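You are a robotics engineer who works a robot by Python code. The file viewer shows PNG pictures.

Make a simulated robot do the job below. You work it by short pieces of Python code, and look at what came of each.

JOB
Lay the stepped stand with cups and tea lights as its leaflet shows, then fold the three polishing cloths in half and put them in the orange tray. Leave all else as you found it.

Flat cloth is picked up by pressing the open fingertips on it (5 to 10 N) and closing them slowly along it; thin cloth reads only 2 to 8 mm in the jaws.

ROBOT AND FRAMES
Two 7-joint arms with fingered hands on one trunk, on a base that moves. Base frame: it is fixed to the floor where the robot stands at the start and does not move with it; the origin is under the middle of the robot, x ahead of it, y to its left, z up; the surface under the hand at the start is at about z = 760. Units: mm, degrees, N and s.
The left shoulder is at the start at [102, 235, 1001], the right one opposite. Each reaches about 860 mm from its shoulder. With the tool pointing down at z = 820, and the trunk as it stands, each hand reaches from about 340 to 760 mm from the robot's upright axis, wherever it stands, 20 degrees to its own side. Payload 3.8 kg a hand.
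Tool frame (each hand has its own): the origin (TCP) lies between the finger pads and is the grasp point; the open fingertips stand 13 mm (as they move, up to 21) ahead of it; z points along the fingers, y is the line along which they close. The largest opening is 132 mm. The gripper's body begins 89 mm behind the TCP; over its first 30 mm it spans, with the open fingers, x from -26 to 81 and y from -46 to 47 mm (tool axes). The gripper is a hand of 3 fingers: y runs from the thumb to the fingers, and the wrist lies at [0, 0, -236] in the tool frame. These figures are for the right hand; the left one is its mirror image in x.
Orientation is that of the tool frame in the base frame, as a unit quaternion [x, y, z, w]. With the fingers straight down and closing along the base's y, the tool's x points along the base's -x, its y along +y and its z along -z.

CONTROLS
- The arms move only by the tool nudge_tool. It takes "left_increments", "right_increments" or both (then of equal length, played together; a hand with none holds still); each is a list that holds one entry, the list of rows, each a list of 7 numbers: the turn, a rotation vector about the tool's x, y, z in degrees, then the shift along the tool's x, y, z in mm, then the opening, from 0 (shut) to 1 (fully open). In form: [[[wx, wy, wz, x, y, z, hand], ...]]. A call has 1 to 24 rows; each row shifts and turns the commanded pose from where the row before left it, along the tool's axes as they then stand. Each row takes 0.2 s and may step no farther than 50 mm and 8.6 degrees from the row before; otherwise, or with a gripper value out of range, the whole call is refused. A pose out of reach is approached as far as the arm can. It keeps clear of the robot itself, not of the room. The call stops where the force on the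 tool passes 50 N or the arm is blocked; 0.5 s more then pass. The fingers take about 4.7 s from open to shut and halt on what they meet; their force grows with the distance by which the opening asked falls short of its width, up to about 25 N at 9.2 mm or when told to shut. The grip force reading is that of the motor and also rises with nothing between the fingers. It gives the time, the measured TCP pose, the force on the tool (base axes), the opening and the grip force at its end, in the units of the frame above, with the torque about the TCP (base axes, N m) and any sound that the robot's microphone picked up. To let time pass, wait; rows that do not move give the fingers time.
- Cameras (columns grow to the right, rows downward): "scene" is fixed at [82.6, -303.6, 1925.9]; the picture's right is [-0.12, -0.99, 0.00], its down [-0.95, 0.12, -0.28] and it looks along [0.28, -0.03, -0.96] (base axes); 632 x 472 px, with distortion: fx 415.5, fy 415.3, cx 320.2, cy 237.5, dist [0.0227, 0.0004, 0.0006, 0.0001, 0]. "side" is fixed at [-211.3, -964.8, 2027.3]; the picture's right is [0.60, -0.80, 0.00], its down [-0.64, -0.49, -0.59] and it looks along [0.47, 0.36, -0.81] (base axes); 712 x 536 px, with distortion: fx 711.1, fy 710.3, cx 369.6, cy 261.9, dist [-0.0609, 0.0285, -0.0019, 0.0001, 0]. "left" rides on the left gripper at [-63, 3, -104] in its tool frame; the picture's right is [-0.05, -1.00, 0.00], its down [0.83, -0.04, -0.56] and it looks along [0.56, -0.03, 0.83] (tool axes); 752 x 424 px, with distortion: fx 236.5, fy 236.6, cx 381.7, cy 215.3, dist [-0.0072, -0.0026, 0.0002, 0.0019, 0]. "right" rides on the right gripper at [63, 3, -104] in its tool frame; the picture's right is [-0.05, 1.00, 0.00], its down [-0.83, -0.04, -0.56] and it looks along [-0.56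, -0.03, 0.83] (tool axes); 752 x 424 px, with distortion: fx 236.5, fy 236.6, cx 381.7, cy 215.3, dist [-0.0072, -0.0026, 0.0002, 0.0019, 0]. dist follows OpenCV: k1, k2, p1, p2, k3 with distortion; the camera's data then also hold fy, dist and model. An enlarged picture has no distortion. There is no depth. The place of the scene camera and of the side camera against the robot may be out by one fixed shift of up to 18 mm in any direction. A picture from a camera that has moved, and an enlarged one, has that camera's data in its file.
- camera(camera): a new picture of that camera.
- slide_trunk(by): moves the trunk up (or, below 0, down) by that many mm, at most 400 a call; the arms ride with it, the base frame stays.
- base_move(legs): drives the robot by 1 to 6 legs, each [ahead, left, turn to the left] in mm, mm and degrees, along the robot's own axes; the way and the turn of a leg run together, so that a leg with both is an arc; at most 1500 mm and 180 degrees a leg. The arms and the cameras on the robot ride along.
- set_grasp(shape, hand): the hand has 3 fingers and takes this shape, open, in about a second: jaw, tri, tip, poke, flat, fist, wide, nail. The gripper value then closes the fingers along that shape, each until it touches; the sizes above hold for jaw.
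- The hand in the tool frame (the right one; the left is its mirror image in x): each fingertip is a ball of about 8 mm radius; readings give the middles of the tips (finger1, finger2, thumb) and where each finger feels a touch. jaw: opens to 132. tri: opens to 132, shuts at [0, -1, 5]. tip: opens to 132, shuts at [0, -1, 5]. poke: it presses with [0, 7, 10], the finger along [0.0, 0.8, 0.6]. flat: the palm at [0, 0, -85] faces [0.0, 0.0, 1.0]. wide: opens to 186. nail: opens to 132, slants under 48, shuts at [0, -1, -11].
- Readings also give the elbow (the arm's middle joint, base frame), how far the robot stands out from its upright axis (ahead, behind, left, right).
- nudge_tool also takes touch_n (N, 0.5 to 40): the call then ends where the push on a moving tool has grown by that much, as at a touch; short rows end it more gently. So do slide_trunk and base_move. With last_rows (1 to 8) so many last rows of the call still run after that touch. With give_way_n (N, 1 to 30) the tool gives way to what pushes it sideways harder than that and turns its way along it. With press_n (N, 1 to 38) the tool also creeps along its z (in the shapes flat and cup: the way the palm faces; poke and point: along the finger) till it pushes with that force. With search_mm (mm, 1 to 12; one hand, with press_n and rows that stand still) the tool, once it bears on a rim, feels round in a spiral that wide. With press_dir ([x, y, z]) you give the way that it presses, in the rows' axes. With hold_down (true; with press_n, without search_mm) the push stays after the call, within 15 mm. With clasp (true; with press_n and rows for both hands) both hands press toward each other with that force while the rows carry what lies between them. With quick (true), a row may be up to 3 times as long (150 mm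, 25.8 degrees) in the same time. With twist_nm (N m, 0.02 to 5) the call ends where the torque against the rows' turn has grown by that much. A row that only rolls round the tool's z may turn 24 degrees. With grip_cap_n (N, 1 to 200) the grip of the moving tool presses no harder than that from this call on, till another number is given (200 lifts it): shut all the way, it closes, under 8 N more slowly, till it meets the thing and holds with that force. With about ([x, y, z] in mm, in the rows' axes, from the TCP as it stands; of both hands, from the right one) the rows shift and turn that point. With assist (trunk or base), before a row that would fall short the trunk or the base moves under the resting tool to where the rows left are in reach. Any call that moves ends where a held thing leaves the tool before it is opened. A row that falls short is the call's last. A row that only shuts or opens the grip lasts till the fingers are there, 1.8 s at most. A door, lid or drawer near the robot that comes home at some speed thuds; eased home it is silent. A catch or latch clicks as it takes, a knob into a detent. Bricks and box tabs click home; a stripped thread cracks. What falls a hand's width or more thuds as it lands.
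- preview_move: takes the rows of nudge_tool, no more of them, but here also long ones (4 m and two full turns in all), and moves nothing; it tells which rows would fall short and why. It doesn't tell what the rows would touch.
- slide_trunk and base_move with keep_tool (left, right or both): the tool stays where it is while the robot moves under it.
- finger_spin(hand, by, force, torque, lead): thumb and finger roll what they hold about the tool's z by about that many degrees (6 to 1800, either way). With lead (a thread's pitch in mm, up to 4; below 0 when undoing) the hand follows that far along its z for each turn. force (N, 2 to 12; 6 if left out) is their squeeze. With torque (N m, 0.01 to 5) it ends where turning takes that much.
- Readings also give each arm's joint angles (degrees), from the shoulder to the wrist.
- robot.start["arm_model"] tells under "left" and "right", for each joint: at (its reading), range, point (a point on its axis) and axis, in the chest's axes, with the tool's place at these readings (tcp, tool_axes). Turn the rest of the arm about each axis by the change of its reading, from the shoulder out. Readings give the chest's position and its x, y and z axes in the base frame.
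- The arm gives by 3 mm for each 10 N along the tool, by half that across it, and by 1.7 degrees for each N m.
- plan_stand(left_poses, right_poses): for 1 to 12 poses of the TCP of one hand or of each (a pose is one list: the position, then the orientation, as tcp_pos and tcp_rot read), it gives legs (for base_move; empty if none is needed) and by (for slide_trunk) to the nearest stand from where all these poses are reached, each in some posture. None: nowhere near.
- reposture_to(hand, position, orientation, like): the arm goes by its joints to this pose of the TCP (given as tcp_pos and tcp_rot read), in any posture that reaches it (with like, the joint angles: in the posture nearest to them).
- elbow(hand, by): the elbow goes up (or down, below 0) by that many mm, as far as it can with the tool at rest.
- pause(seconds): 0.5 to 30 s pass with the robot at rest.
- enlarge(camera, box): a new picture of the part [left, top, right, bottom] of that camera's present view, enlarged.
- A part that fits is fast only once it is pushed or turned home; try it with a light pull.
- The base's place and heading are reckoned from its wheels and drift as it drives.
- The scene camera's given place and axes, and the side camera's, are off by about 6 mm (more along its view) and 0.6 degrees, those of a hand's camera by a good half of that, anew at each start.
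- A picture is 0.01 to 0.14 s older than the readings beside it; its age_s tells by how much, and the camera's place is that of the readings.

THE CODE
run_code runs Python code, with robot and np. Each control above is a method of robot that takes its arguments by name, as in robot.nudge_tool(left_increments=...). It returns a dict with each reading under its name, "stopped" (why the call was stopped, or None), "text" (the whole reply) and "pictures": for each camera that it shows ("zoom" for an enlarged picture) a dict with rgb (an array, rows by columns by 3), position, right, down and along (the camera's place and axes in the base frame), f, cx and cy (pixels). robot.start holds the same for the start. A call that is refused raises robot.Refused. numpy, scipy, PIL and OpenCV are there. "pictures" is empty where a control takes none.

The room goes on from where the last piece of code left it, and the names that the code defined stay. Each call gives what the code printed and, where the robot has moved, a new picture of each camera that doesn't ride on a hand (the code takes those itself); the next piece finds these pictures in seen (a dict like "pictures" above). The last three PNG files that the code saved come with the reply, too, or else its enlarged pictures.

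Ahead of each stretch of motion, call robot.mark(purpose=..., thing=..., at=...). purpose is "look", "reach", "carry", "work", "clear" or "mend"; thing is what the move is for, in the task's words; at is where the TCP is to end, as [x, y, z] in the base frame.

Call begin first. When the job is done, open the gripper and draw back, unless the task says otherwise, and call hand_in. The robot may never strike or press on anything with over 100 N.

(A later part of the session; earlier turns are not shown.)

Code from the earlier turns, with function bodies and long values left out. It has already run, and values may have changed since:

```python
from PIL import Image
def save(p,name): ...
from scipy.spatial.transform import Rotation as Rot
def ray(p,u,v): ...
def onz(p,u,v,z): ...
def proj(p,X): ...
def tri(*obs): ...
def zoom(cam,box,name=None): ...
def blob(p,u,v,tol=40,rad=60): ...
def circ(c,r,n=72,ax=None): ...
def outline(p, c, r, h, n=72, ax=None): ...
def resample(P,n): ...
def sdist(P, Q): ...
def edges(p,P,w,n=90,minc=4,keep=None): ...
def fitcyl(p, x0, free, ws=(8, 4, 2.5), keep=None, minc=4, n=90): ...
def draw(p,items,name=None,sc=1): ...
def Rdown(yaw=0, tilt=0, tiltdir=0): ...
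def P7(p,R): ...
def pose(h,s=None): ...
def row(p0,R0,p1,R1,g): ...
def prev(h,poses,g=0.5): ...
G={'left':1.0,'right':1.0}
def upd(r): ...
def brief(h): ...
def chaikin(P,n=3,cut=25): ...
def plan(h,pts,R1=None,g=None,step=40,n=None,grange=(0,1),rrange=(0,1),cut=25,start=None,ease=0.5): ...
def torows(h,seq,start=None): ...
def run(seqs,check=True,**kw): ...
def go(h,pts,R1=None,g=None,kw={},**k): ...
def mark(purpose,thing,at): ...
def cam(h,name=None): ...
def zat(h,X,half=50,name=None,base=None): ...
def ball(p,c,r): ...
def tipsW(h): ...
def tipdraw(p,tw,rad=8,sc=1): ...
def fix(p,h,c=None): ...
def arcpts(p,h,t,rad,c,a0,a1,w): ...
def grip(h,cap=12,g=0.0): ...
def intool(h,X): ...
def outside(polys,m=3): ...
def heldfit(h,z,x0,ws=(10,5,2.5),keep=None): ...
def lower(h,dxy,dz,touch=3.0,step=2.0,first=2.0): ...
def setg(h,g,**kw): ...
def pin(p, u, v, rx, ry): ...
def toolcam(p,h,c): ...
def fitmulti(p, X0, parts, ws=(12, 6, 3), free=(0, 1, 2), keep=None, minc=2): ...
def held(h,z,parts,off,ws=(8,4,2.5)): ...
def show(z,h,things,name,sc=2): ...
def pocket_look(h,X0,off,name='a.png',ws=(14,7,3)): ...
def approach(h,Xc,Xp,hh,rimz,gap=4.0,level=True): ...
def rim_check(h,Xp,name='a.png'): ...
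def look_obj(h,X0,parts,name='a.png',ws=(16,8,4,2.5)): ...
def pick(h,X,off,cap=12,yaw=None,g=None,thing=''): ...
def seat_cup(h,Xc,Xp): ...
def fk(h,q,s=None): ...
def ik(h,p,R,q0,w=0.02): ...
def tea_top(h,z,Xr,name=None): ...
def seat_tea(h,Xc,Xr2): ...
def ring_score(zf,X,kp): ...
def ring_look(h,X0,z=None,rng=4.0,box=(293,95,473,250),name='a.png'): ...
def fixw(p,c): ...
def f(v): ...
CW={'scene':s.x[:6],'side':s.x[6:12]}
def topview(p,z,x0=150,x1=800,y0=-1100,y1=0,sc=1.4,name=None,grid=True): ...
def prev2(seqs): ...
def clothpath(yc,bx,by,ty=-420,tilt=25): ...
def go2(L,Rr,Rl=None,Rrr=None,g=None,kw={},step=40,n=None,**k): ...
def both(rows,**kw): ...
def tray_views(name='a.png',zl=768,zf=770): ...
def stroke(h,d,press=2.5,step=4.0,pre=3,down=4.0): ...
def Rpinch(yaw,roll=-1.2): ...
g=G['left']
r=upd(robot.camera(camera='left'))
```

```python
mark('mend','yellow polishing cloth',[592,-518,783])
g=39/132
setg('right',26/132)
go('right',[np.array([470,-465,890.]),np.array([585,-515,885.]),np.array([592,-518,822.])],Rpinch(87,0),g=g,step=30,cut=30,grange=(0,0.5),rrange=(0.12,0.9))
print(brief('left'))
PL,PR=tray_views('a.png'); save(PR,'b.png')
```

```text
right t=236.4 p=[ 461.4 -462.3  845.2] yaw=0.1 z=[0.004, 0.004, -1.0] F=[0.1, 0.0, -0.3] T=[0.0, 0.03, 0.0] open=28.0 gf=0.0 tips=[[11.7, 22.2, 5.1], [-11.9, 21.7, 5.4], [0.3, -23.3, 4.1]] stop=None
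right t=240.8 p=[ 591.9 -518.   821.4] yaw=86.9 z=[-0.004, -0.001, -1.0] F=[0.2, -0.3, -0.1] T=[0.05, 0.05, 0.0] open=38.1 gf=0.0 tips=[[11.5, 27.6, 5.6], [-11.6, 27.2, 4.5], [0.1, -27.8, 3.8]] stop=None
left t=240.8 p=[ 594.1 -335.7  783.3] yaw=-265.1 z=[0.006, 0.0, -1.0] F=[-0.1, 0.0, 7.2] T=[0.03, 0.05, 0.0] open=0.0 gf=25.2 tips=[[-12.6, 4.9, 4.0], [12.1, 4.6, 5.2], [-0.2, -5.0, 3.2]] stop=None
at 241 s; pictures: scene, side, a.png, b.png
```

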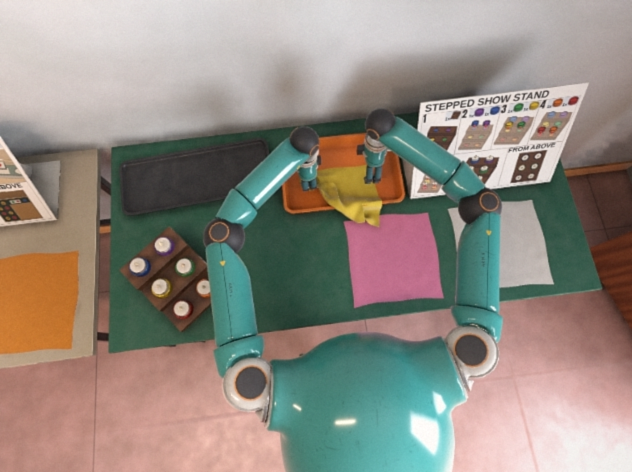

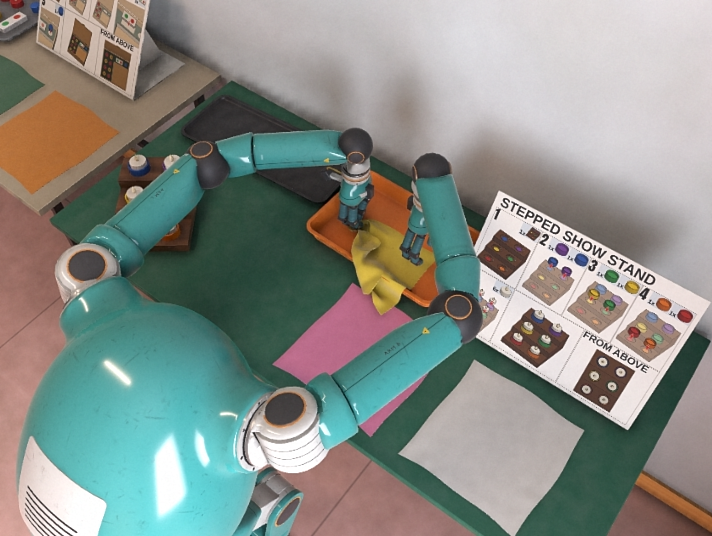

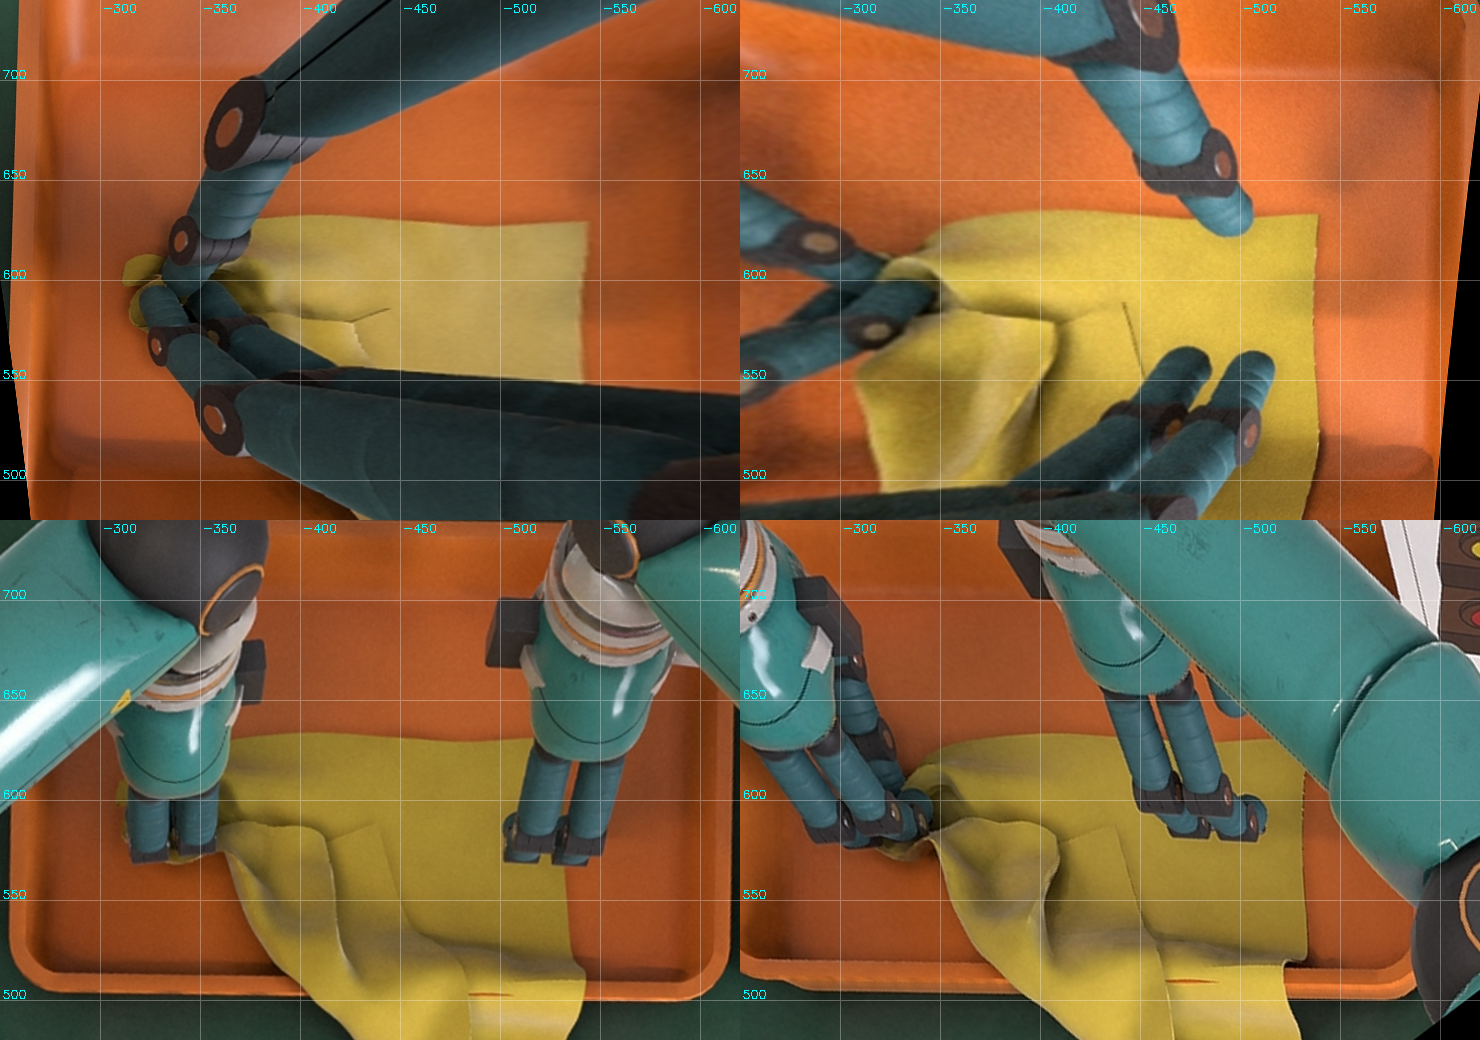

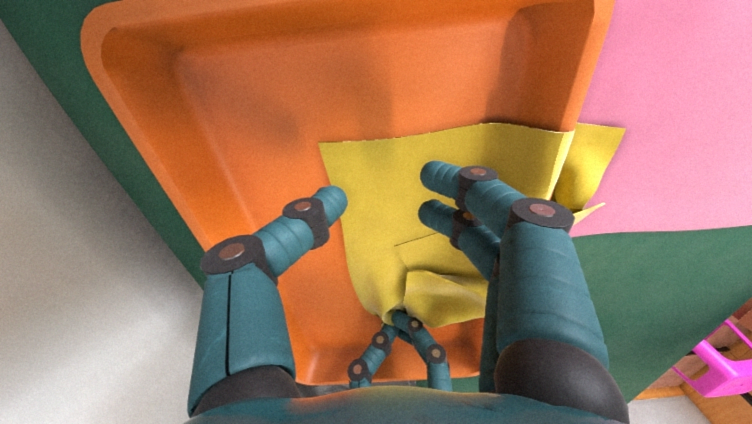

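```python
mark('mend','yellow polishing cloth',[600,-514,783])
g=G['right']
go('right',[np.array([600,-514,789.])],Rpinch(88,-0.3),step=20)
r=upd(robot.nudge_tool(right_increments=[[[0,0,0,0,0,2,g]]*2+[[0,0,0,0,0,0,g]]*4],press_n=7)); print(brief('right'))
z=zoom('right',[290,110,470,260],'a.png')
```

```text
right t=241.8 p=[ 600.2 -513.8  789.3] yaw=87.7 z=[-0.001, -0.004, -1.0] F=[0.1, -0.1, 0.1] T=[0.02, 0.03, 0.01] open=38.1 gf=0.1 tips=[[11.5, 27.6, 5.6], [-11.6, 27.2, 4.5], [0.1, -27.8, 3.8]] stop=None
right t=243.3 p=[ 600.3 -514.1  782.2] yaw=87.7 z=[-0.001, -0.001, -1.0] F=[-0.4, -0.7, 7.8] T=[-0.03, 0.12, -0.01] open=39.5 gf=0.0 tips=[[12.1, 27.7, 4.6], [-11.6, 27.2, 4.5], [0.1, -27.8, 3.8]] stop=None
at 243 s; pictures: scene, side, a.png
```

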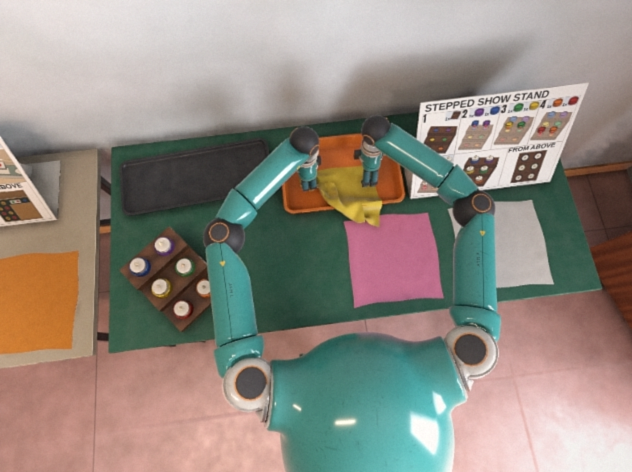

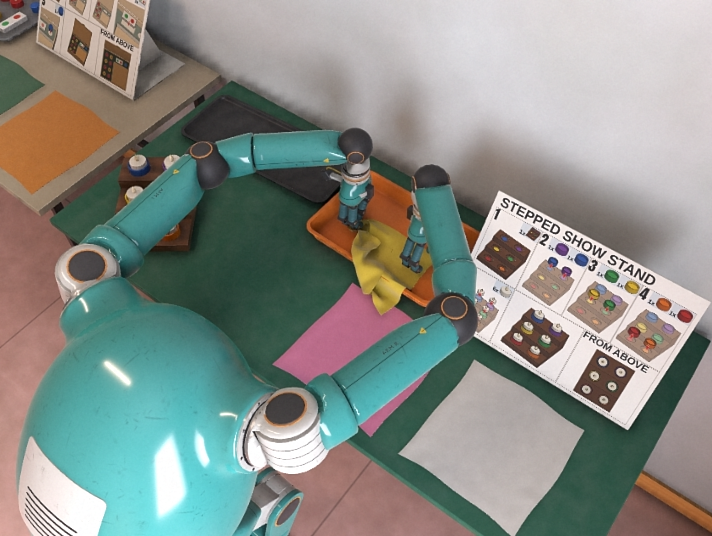

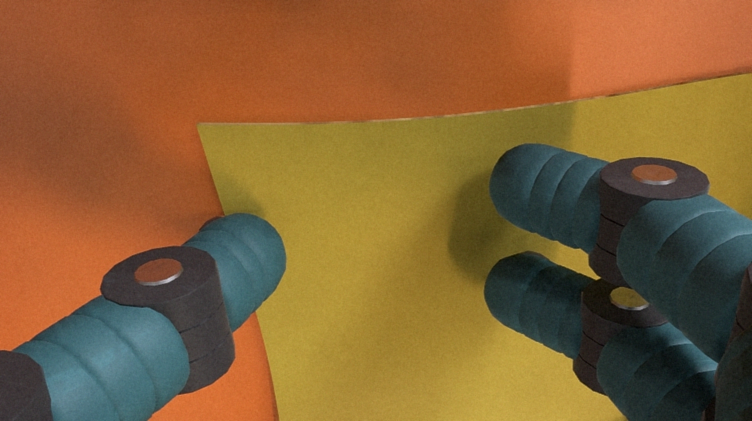

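```python
r=upd(robot.nudge_tool(right_increments=[[[0,0,0,0,0,0,0.0]]*3],press_n=7)); G['right']=0; print(brief('right')); print(brief('left'))
z=zoom('right',[300,120,460,250],'a.png')
PR=cam('right','b.png')
z=zoom('scene',[275,135,410,235],'c.png')
```

```text
right t=246.5 p=[ 600.6 -513.3  782.1] yaw=87.7 z=[0.001, -0.001, -1.0] F=[0.9, -0.2, 6.6] T=[0.03, 0.0, 0.0] open=0.0 gf=25.0 tips=[[12.5, 4.1, 5.3], [-12.2, 3.7, 5.6], [0.3, -6.9, 4.0]] stop=None
left t=246.5 p=[ 593.9 -335.6  783.3] yaw=-265.1 z=[0.007, -0.001, -1.0] F=[0.3, 0.4, 6.4] T=[-0.03, 0.05, -0.01] open=0.0 gf=25.2 tips=[[-12.6, 4.9, 4.0], [12.1, 4.6, 5.2], [-0.2, -5.0, 3.2]] stop=None
at 247 s; pictures: scene, side, a.png, b.png, c.png
```

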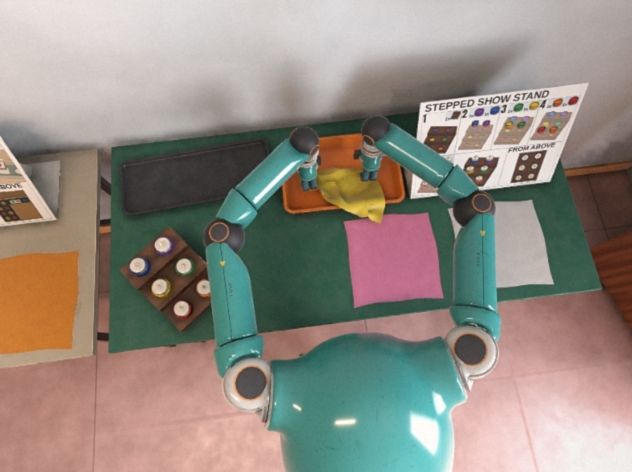

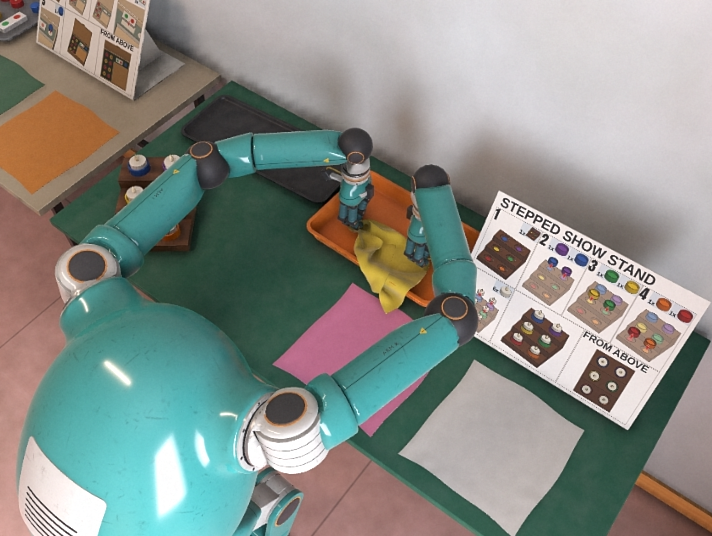

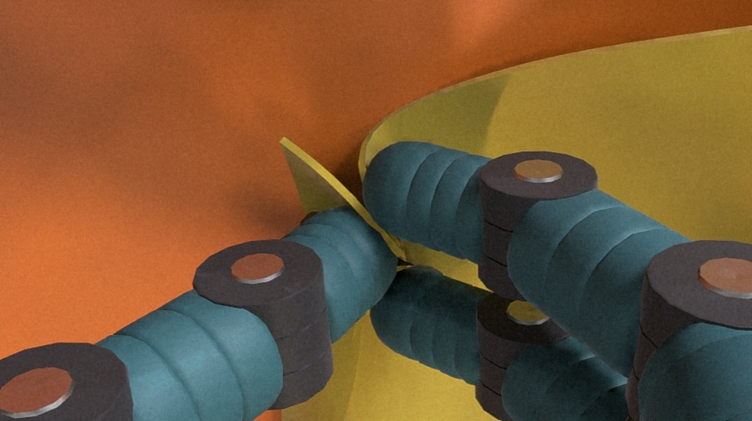

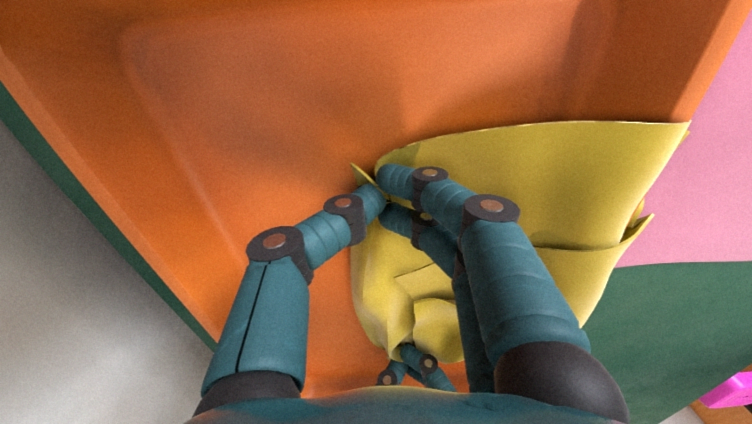

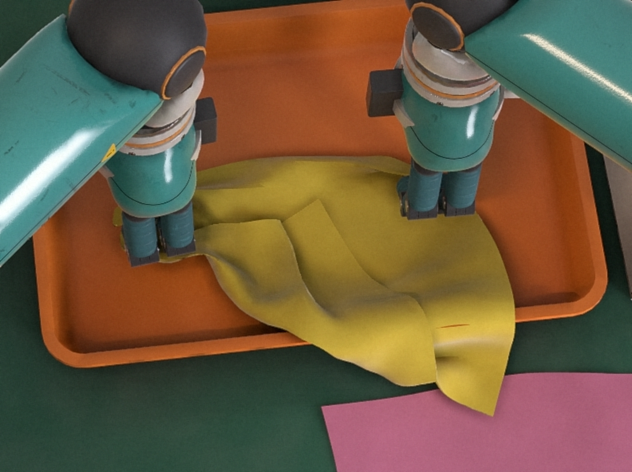

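```python
def prevpath(pts):
    # pts: list of (x,z,tilt)
    a={}
    for h,y,yaw in(('left',-342,93),('right',-522,88)):
        seq=[(np.array([x,y,z]),Rdown(yaw,t,0),0.0) for x,z,t in pts]
        a[h+'_increments']=[torows(h,seq)]
    return robot.preview_move(**a)['text']
for t in (0,10,20,30):
    print(t,prevpath([(610,900,t/2),(640,1010,t),(690,1010,t),(690,985,t),(620,940,t),(560,880,t/2),(600,850,0),(650,790,0)])[:700]); print()
```

```text
0 left hand would fall short: row 2, 3, 4, 5 (row 2: the arm is stretched; short by 56.0 mm and 0.0 degrees; another posture of the arm reaches the last pose; with assist the robot looks for a place from which the rows are in reach)
right hand would fall short: row 2, 3, 4, 5 (row 2: the arm is stretched; short by 16.0 mm and 0.0 degrees; another posture of the arm reaches the last pose; with assist the robot looks for a place from which the rows are in reach)
left fingertips at the last pose, as now bent (base frame): [[644.0, -330.0, 782.0], [645.0, -354.0, 781.0], [655.0, -342.0, 783.0]]
right fingertips at the last pose, as now bent (base frame): [[645.0, -534.0, 781.0], [646.0, -511.0, 78

10 left hand would fall short: row 3, 4 (row 3: the arm is stretched; short by 43.0 mm and 0.0 degrees; another posture of the arm reaches the last pose; with assist the robot looks for a place from which the rows are in reach)
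right hand would fall short: row 3, 4 (row 3: the arm is stretched; short by 18.0 mm and 0.0 degrees; another posture of the arm reaches the last pose; with assist the robot looks for a place from which the rows are in reach)
left fingertips at the last pose, as now bent (base frame): [[644.0, -330.0, 782.0], [646.0, -354.0, 781.0], [655.0, -342.0, 783.0]]
right fingertips at the last pose, as now bent (base frame): [[644.0, -534.0, 781.0], [646.0, -511.0, 781.0], [657.0

20 every row is in reach
left fingertips at the last pose, as now bent (base frame): [[644.0, -330.0, 782.0], [645.0, -354.0, 781.0], [655.0, -342.0, 783.0]]
right fingertips at the last pose, as now bent (base frame): [[645.0, -534.0, 781.0], [646.0, -511.0, 781.0], [657.0, -523.0, 782.0]]

30 every row is in reach
left fingertips at the last pose, as now bent (base frame): [[644.0, -330.0, 782.0], [645.0, -354.0, 781.0], [655.0, -342.0, 783.0]]
right fingertips at the last pose, as now bent (base frame): [[645.0, -534.0, 781.0], [646.0, -510.0, 781.0], [657.0, -523.0, 782.0]]
at 247 s; pictures: scene, side
```

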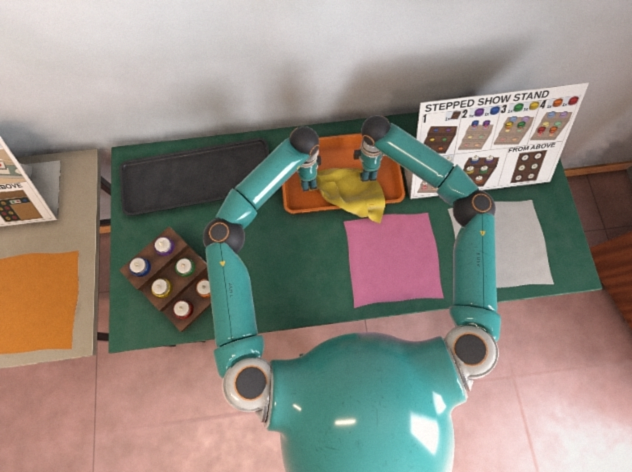

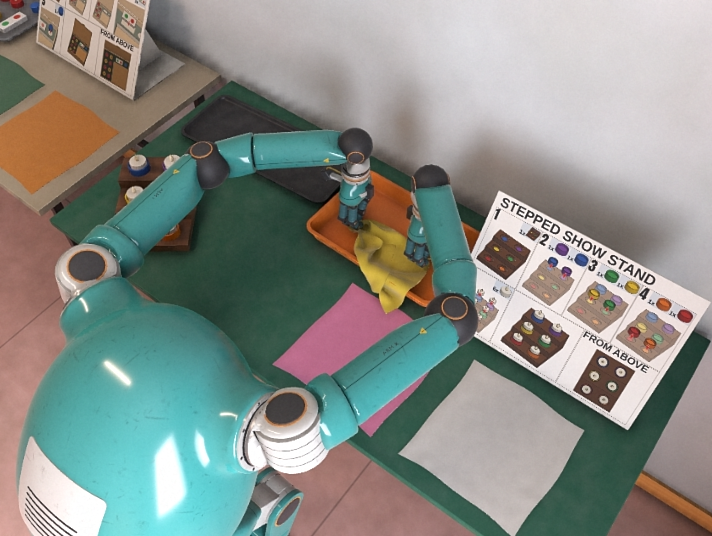

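```python
mark('mend','yellow polishing cloth',[670,-432,1020])
def LR(pts,yc=-432,sep=180): return [np.array([x,yc+sep/2,z]) for x,z in pts],[np.array([x,yc-sep/2,z]) for x,z in pts]
L=[np.array([597,-336,830.]),np.array([630,-340,940.]),np.array([670,-342,1020.])]
Rr=[np.array([601,-514,830.]),np.array([630,-519,940.]),np.array([670,-522,1020.])]
go2(L,Rr,Rdown(93,20,0),Rdown(88,20,0),step=22,ease=0.9,rrange=(0.15,1))
PL=cam('left','a.png'); PR=cam('right','b.png')
z=zoom('side',[300,80,500,300],'c.png')
```

```text
left t=250.2 p=[ 670.7 -343.1 1015.6] yaw=-266.6 z=[0.337, 0.004, -0.941] F=[0.3, 0.4, 0.0] T=[-0.07, 0.05, -0.03] open=0.0 gf=24.8 tips=[[-11.4, 4.3, 3.9], [12.1, 4.6, 5.2], [-0.2, -5.0, 3.2]] stop=None
right t=250.2 p=[ 671.2 -522.8 1015.6] yaw=88.0 z=[0.335, 0.003, -0.942] F=[0.0, -0.5, 0.2] T=[0.07, 0.01, 0.06] open=0.0 gf=24.9 tips=[[12.5, 4.1, 5.3], [-12.0, -3.1, 2.6], [-0.3, -2.1, 1.7]] stop=None
at 252 s; pictures: scene, side, a.png, b.png, c.png
```

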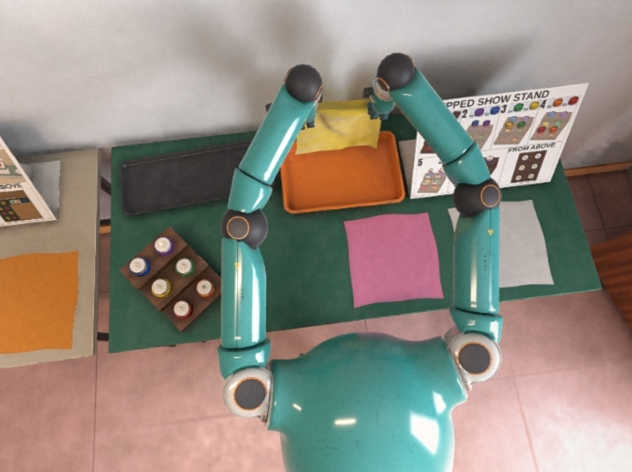

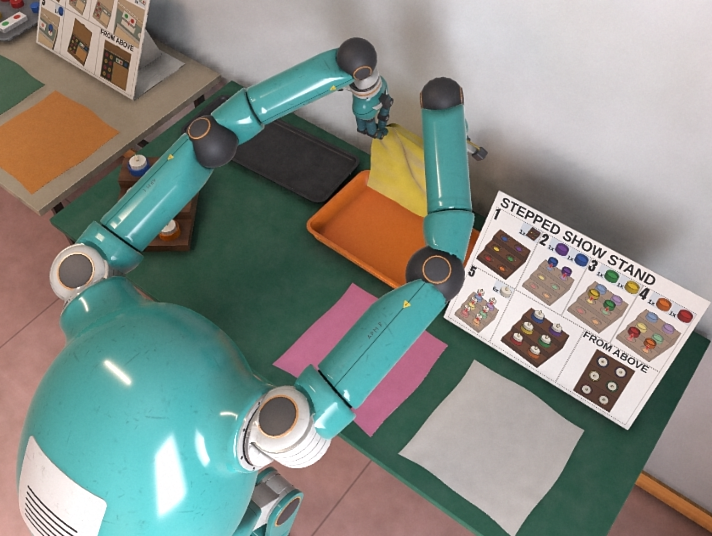

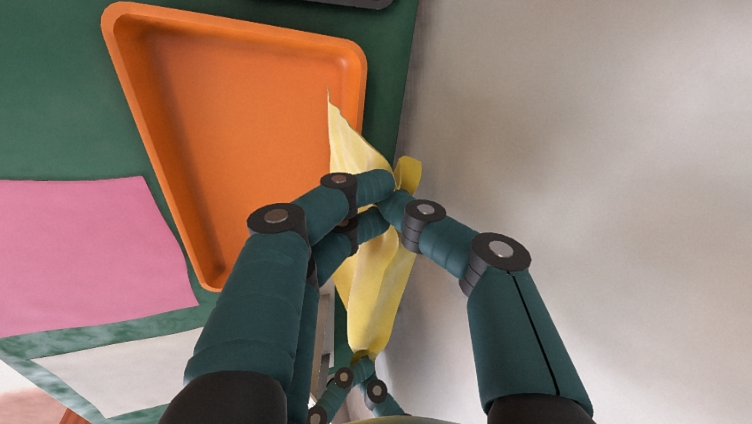

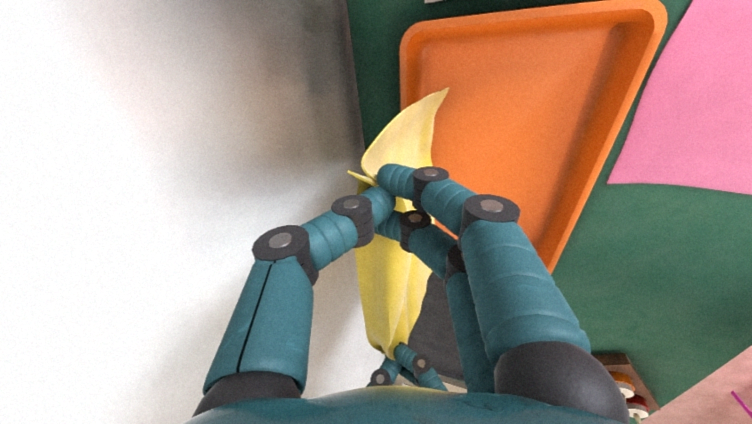

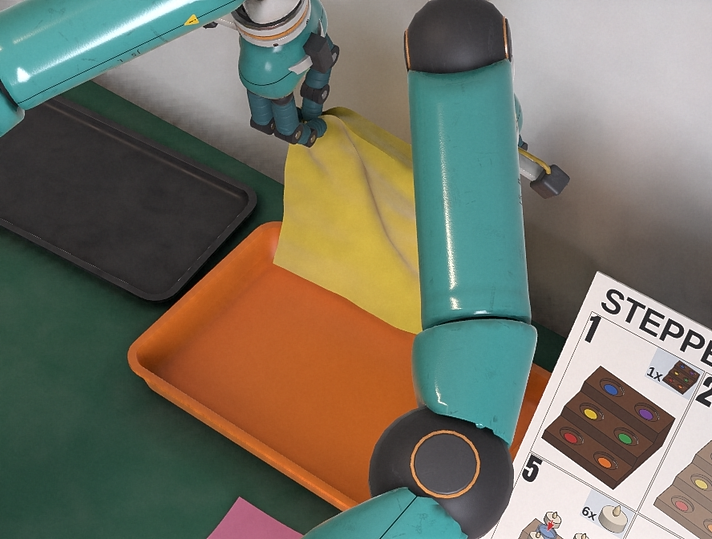

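```python
upd(robot.pause(seconds=0.5)); print(brief('left')); print(brief('right'))
PL=cam('left'); PR=cam('right')
zs=zoom('scene',[280,85,400,175],'a.png'); zd=zoom('side',[345,110,465,230],'b.png')
Image.fromarray(np.vstack([PL['rgb'],PR['rgb']])).save('c.png')
```

```text
left t=252.9 p=[ 670.7 -343.  1015.4] yaw=-266.6 z=[0.337, 0.004, -0.941] F=[0.3, 0.5, -0.2] T=[-0.09, 0.04, -0.04] open=0.0 gf=25.3 tips=[[-11.4, 4.3, 3.9], [12.1, 4.6, 5.2], [-0.2, -5.0, 3.2]] stop=None
right t=252.9 p=[ 671.2 -522.6 1015.5] yaw=88.0 z=[0.336, 0.001, -0.942] F=[0.0, -0.7, -0.1] T=[0.11, -0.01, 0.07] open=0.0 gf=25.5 tips=[[12.5, 4.1, 5.3], [-12.0, -3.1, 2.6], [-0.3, -2.1, 1.7]] stop=None
at 253 s; pictures: scene, side, a.png, b.png, c.png
```

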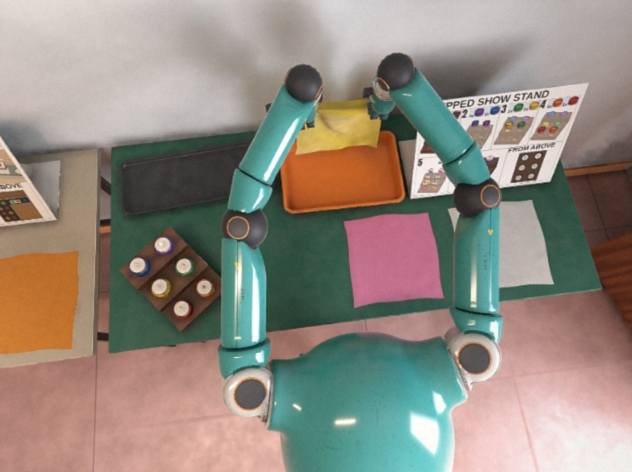

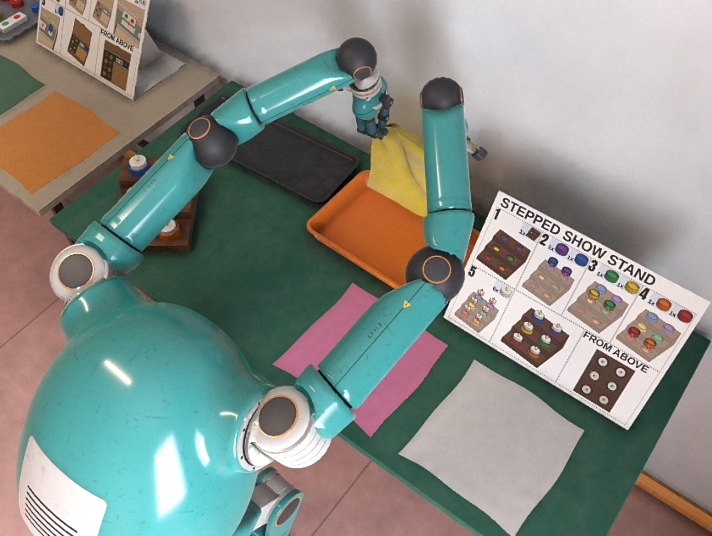

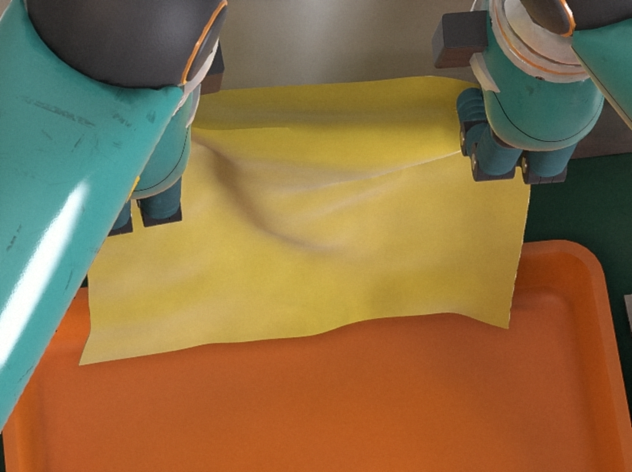

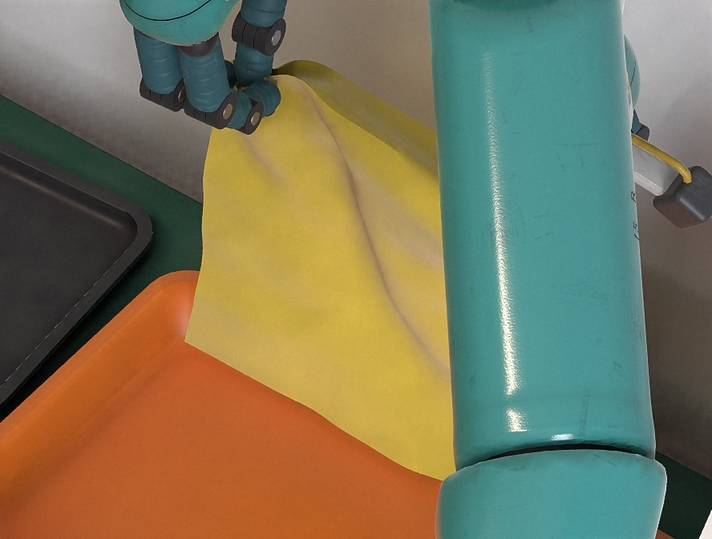

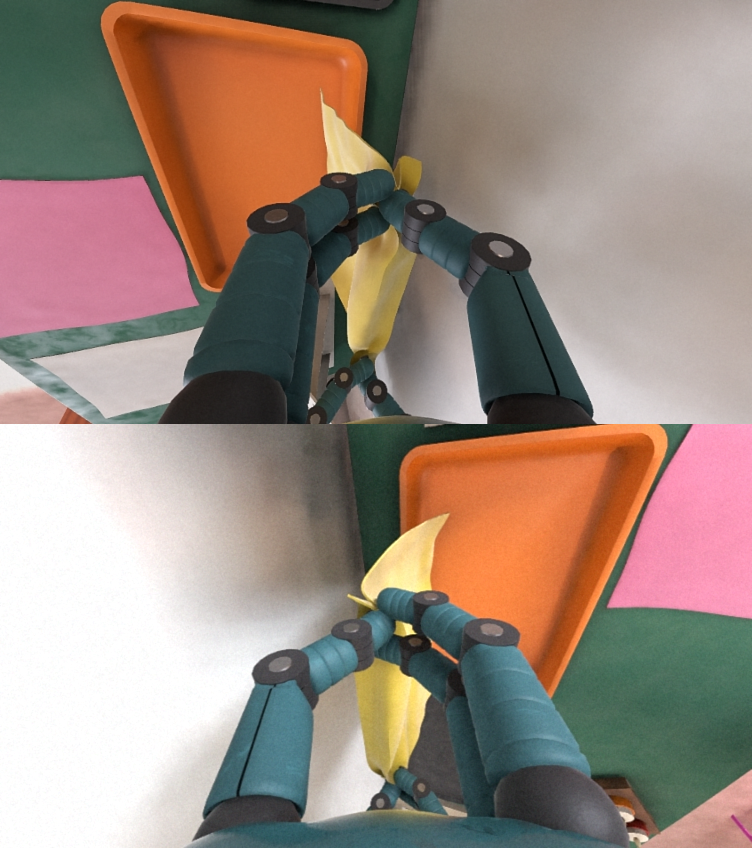

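```python
s_=fixw(zs,CW['scene']); d_=fixw(zd,CW['side'])
print('L',tri((s_,79,365),(d_,184,342),(fix(PL,'left'),321,89)))
print('L',tri((s_,79,365),(d_,184,342)))
print('R',tri((s_,509,329),(fix(PR,'right'),449,89)))
for u,v in[(200,345),(310,336),(360,322),(450,313)]:
    print([onz(s_,u,v,z).round(0) for z in (790,800)])
```

```text
L (array([ 664.6, -308. ,  822.1]), [2.7, 1.7, 3.8])
L (array([ 666.4, -305.2,  817.8]), [0.3, 0.3])
R (array([ 660.8, -549. ,  810.9]), [1.6, 1.6])
[array([ 685., -375.,  790.]), array([ 680., -375.,  800.])]
[array([ 683., -438.,  790.]), array([ 678., -437.,  800.])]
[array([ 688., -468.,  790.]), array([ 683., -467.,  800.])]
[array([ 687., -520.,  790.]), array([ 682., -518.,  800.])]
at 253 s; pictures: none, as the robot has not moved
```

```python
def seq2(way,yc=-432,sep=180,dzR=0,yawL=93,yawR=88,step=22,ease=0.6,cut=20,g=None):
    # way: list of (x,z,tilt); smooth path from the present poses
    out={}
    st={h:pose(h) for h in('left','right')}
    t0=np.degrees(np.arcsin(st['left'][1].apply([0,0,1])[0]))
    x0=(st['left'][0]+st['right'][0])/2
    W=np.array([[x0[0],x0[2],t0]]+[list(w) for w in way],float)
    P=chaikin([np.array([w[0],w[1],w[2]]) for w in W],cut=cut)
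    P=np.array(P); d=np.diff(P,axis=0); ds=np.sqrt(d[:,0]**2+d[:,1]**2+(d[:,2]*step/5.0)**2); s=np.r_[0,np.cumsum(ds)]
    n=int(np.ceil((1+0.5*ease)*s[-1]/step)); t=np.arange(1,n+1)/n; u=(1-ease)*t+ease*(3*t**2-2*t**3)
    for h,sg,yaw,dz in(('left',1,yawL,-dzR/2),('right',-1,yawR,dzR/2)):
        p0,R0=st[h]; off0=p0-np.array([x0[0],0,x0[2]]); off1=np.array([0,yc+sg*sep/2,dz]); o=[]
        yv=Rot.from_rotvec(np.radians(t0)*np.array([0,1,0])).apply(R0.apply([0,1,0])); yaw0=(np.degrees(np.arctan2(yv[1],yv[0]))-90)%360
        for ui in u:
            q=[np.interp(ui*s[-1],s,P[:,k]) for k in range(3)]
            k=min(1,ui*2)
            o.append((np.array([q[0],0,q[1]])+off0+(off1-off0)*k,Rdown(yaw0+(yaw-yaw0)*k,q[2],0),G[h] if g is None else g))
        out[h]=o
    return out
def pv(sq):
    n=len(sq['left']); idx=list(range(n)) if n<=24 else [int(round(i)) for i in np.linspace(0,n-1,24)]
    return n,robot.preview_move(**{h+'_increments':[torows(h,[s[i] for i in idx])] for h,s in sq.items()})['text'].split('left fingertips')[0][:600]
for t in (30,35,40):
    print(t,pv(seq2([(742,1018,t),(742,984,t),(670,965,t-12),(600,930,12)],dzR=6)))
```

```text
30 (17, 'left hand would fall short: row 6 (row 6: the arm is stretched; short by 15.0 mm and 2.0 degrees; another posture of the arm reaches the last pose; with assist the robot looks for a place from which the rows are in reach)\n')
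35 (18, 'every row is in reach\n')
40 (20, 'every row is in reach\n')
at 253 s; pictures: scene, side
```

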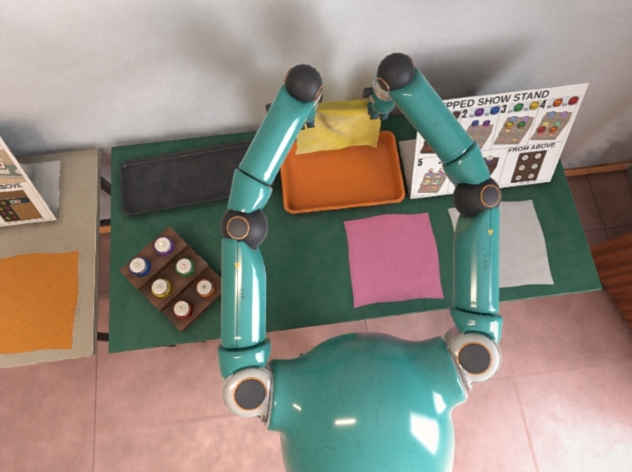

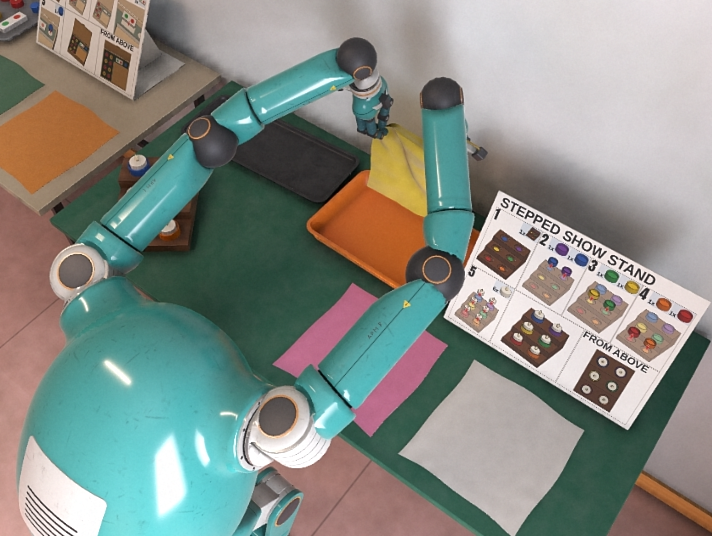

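```python
mark('mend','yellow polishing cloth',[745,-432,984])
sq=seq2([(700,1024,27),(745,1022,37),(745,984,37)],dzR=6,step=16,ease=0.9,cut=10)
print(pv(sq)); run(sq)
PL=cam('left'); PR=cam('right')
Image.fromarray(np.vstack([PL['rgb'],PR['rgb']])).save('c.png')
zs=zoom('scene',[280,75,400,165],'a.png'); zd=zoom('side',[345,100,485,240],'b.png')
```

```text
(12, 'every row is in reach\n')
left t=255.6 p=[ 745.7 -341.4  981.3] yaw=-266.3 z=[0.601, 0.002, -0.799] F=[0.5, 0.5, 0.4] T=[-0.08, 0.13, -0.06] open=0.0 gf=24.7 tips=[[-11.4, 5.4, 4.5], [12.1, 4.6, 5.2], [-0.2, -5.0, 3.2]] stop=None
right t=255.6 p=[ 745.2 -521.9  987.6] yaw=87.7 z=[0.604, -0.002, -0.797] F=[-0.1, -1.3, 0.3] T=[0.16, 0.02, 0.17] open=0.0 gf=25.1 tips=[[12.5, 4.1, 5.3], [-12.0, -3.1, 2.6], [-0.3, -2.1, 1.7]] stop=None
at 257 s; pictures: scene, side, c.png, a.png, b.png
```

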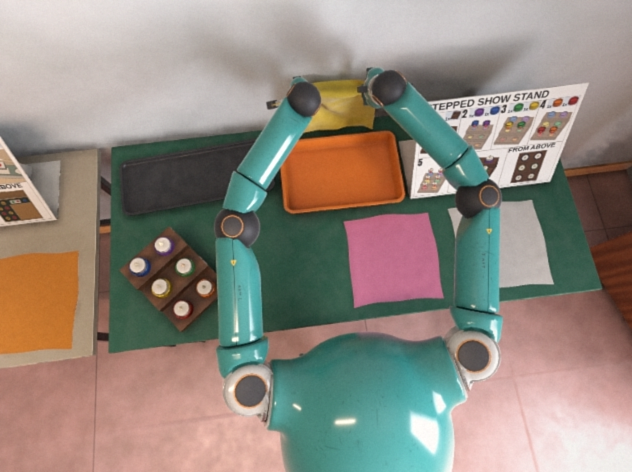

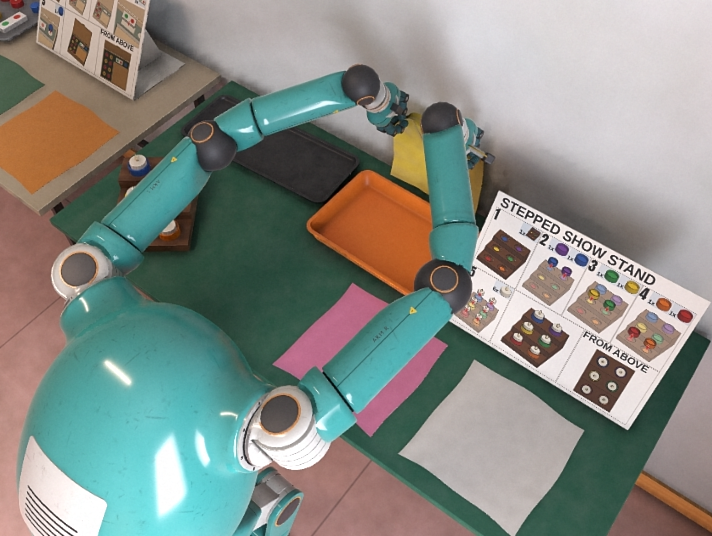

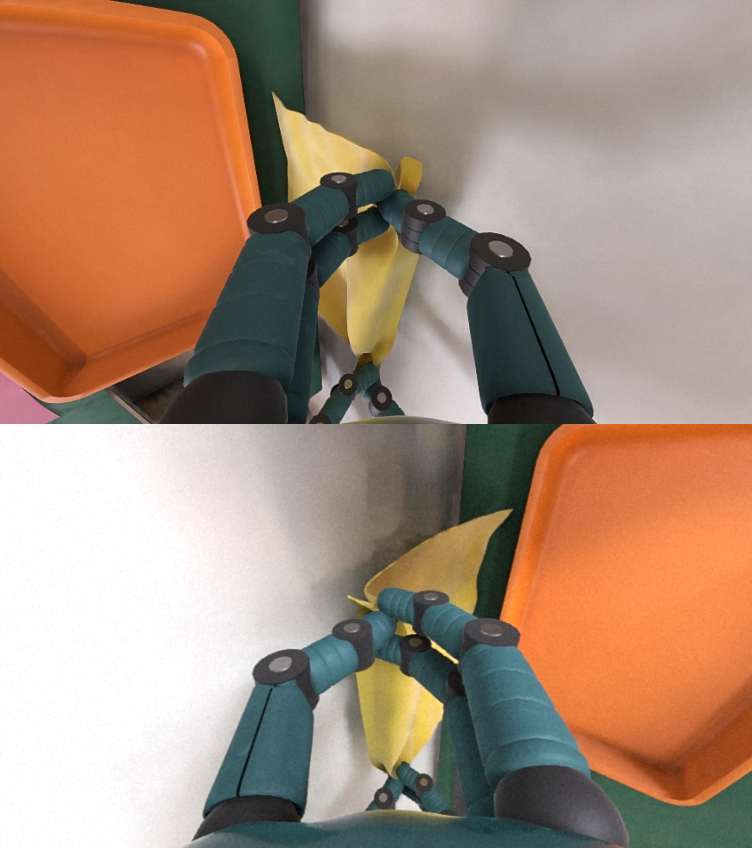

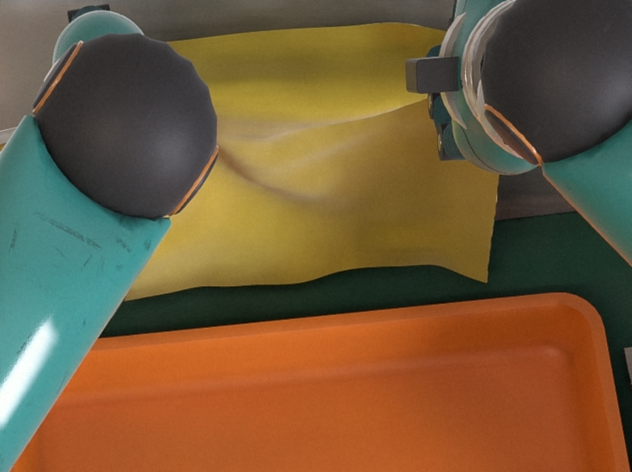

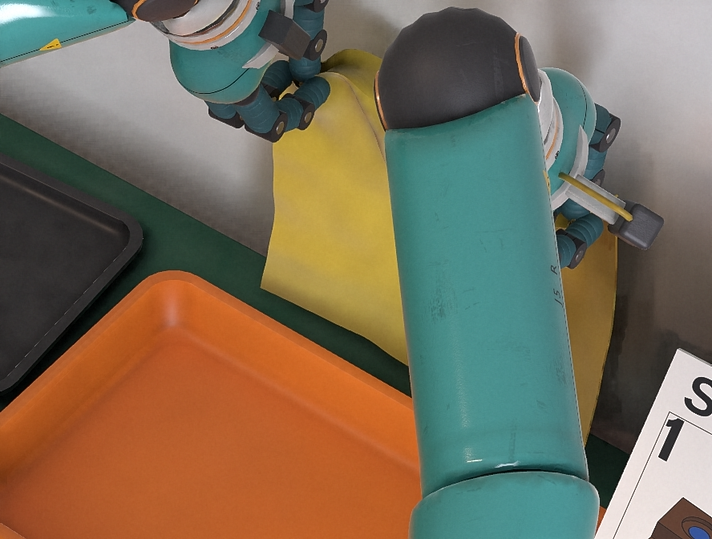

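```python
mark('mend','yellow polishing cloth',[595,-432,925])
sq=seq2([(700,966,29),(650,946,19),(595,925,10)],dzR=6,step=15,ease=0.7,cut=15)
print(pv(sq)); run(sq)
PL,PR=tray_views('a.png')
Image.fromarray(np.vstack([PL['rgb'],PR['rgb']])).save('c.png')
```

```text
(17, 'every row is in reach\n')
left t=260.6 p=[ 594.7 -341.9  922.1] yaw=-267.3 z=[0.178, -0.004, -0.984] F=[0.3, 0.4, -0.4] T=[-0.07, 0.03, -0.02] open=0.0 gf=24.6 tips=[[-12.0, 4.1, 4.1], [12.1, 4.6, 5.2], [-0.2, -5.0, 3.2]] stop=None
right t=260.6 p=[ 594.7 -522.   927.6] yaw=87.9 z=[0.169, 0.003, -0.986] F=[0.2, -0.6, 0.2] T=[0.12, 0.01, 0.04] open=0.0 gf=25.7 tips=[[12.5, 4.1, 5.3], [-12.0, -3.1, 2.6], [-0.3, -2.1, 1.7]] stop=None
at 261 s; pictures: scene, side, a.png, c.png
```

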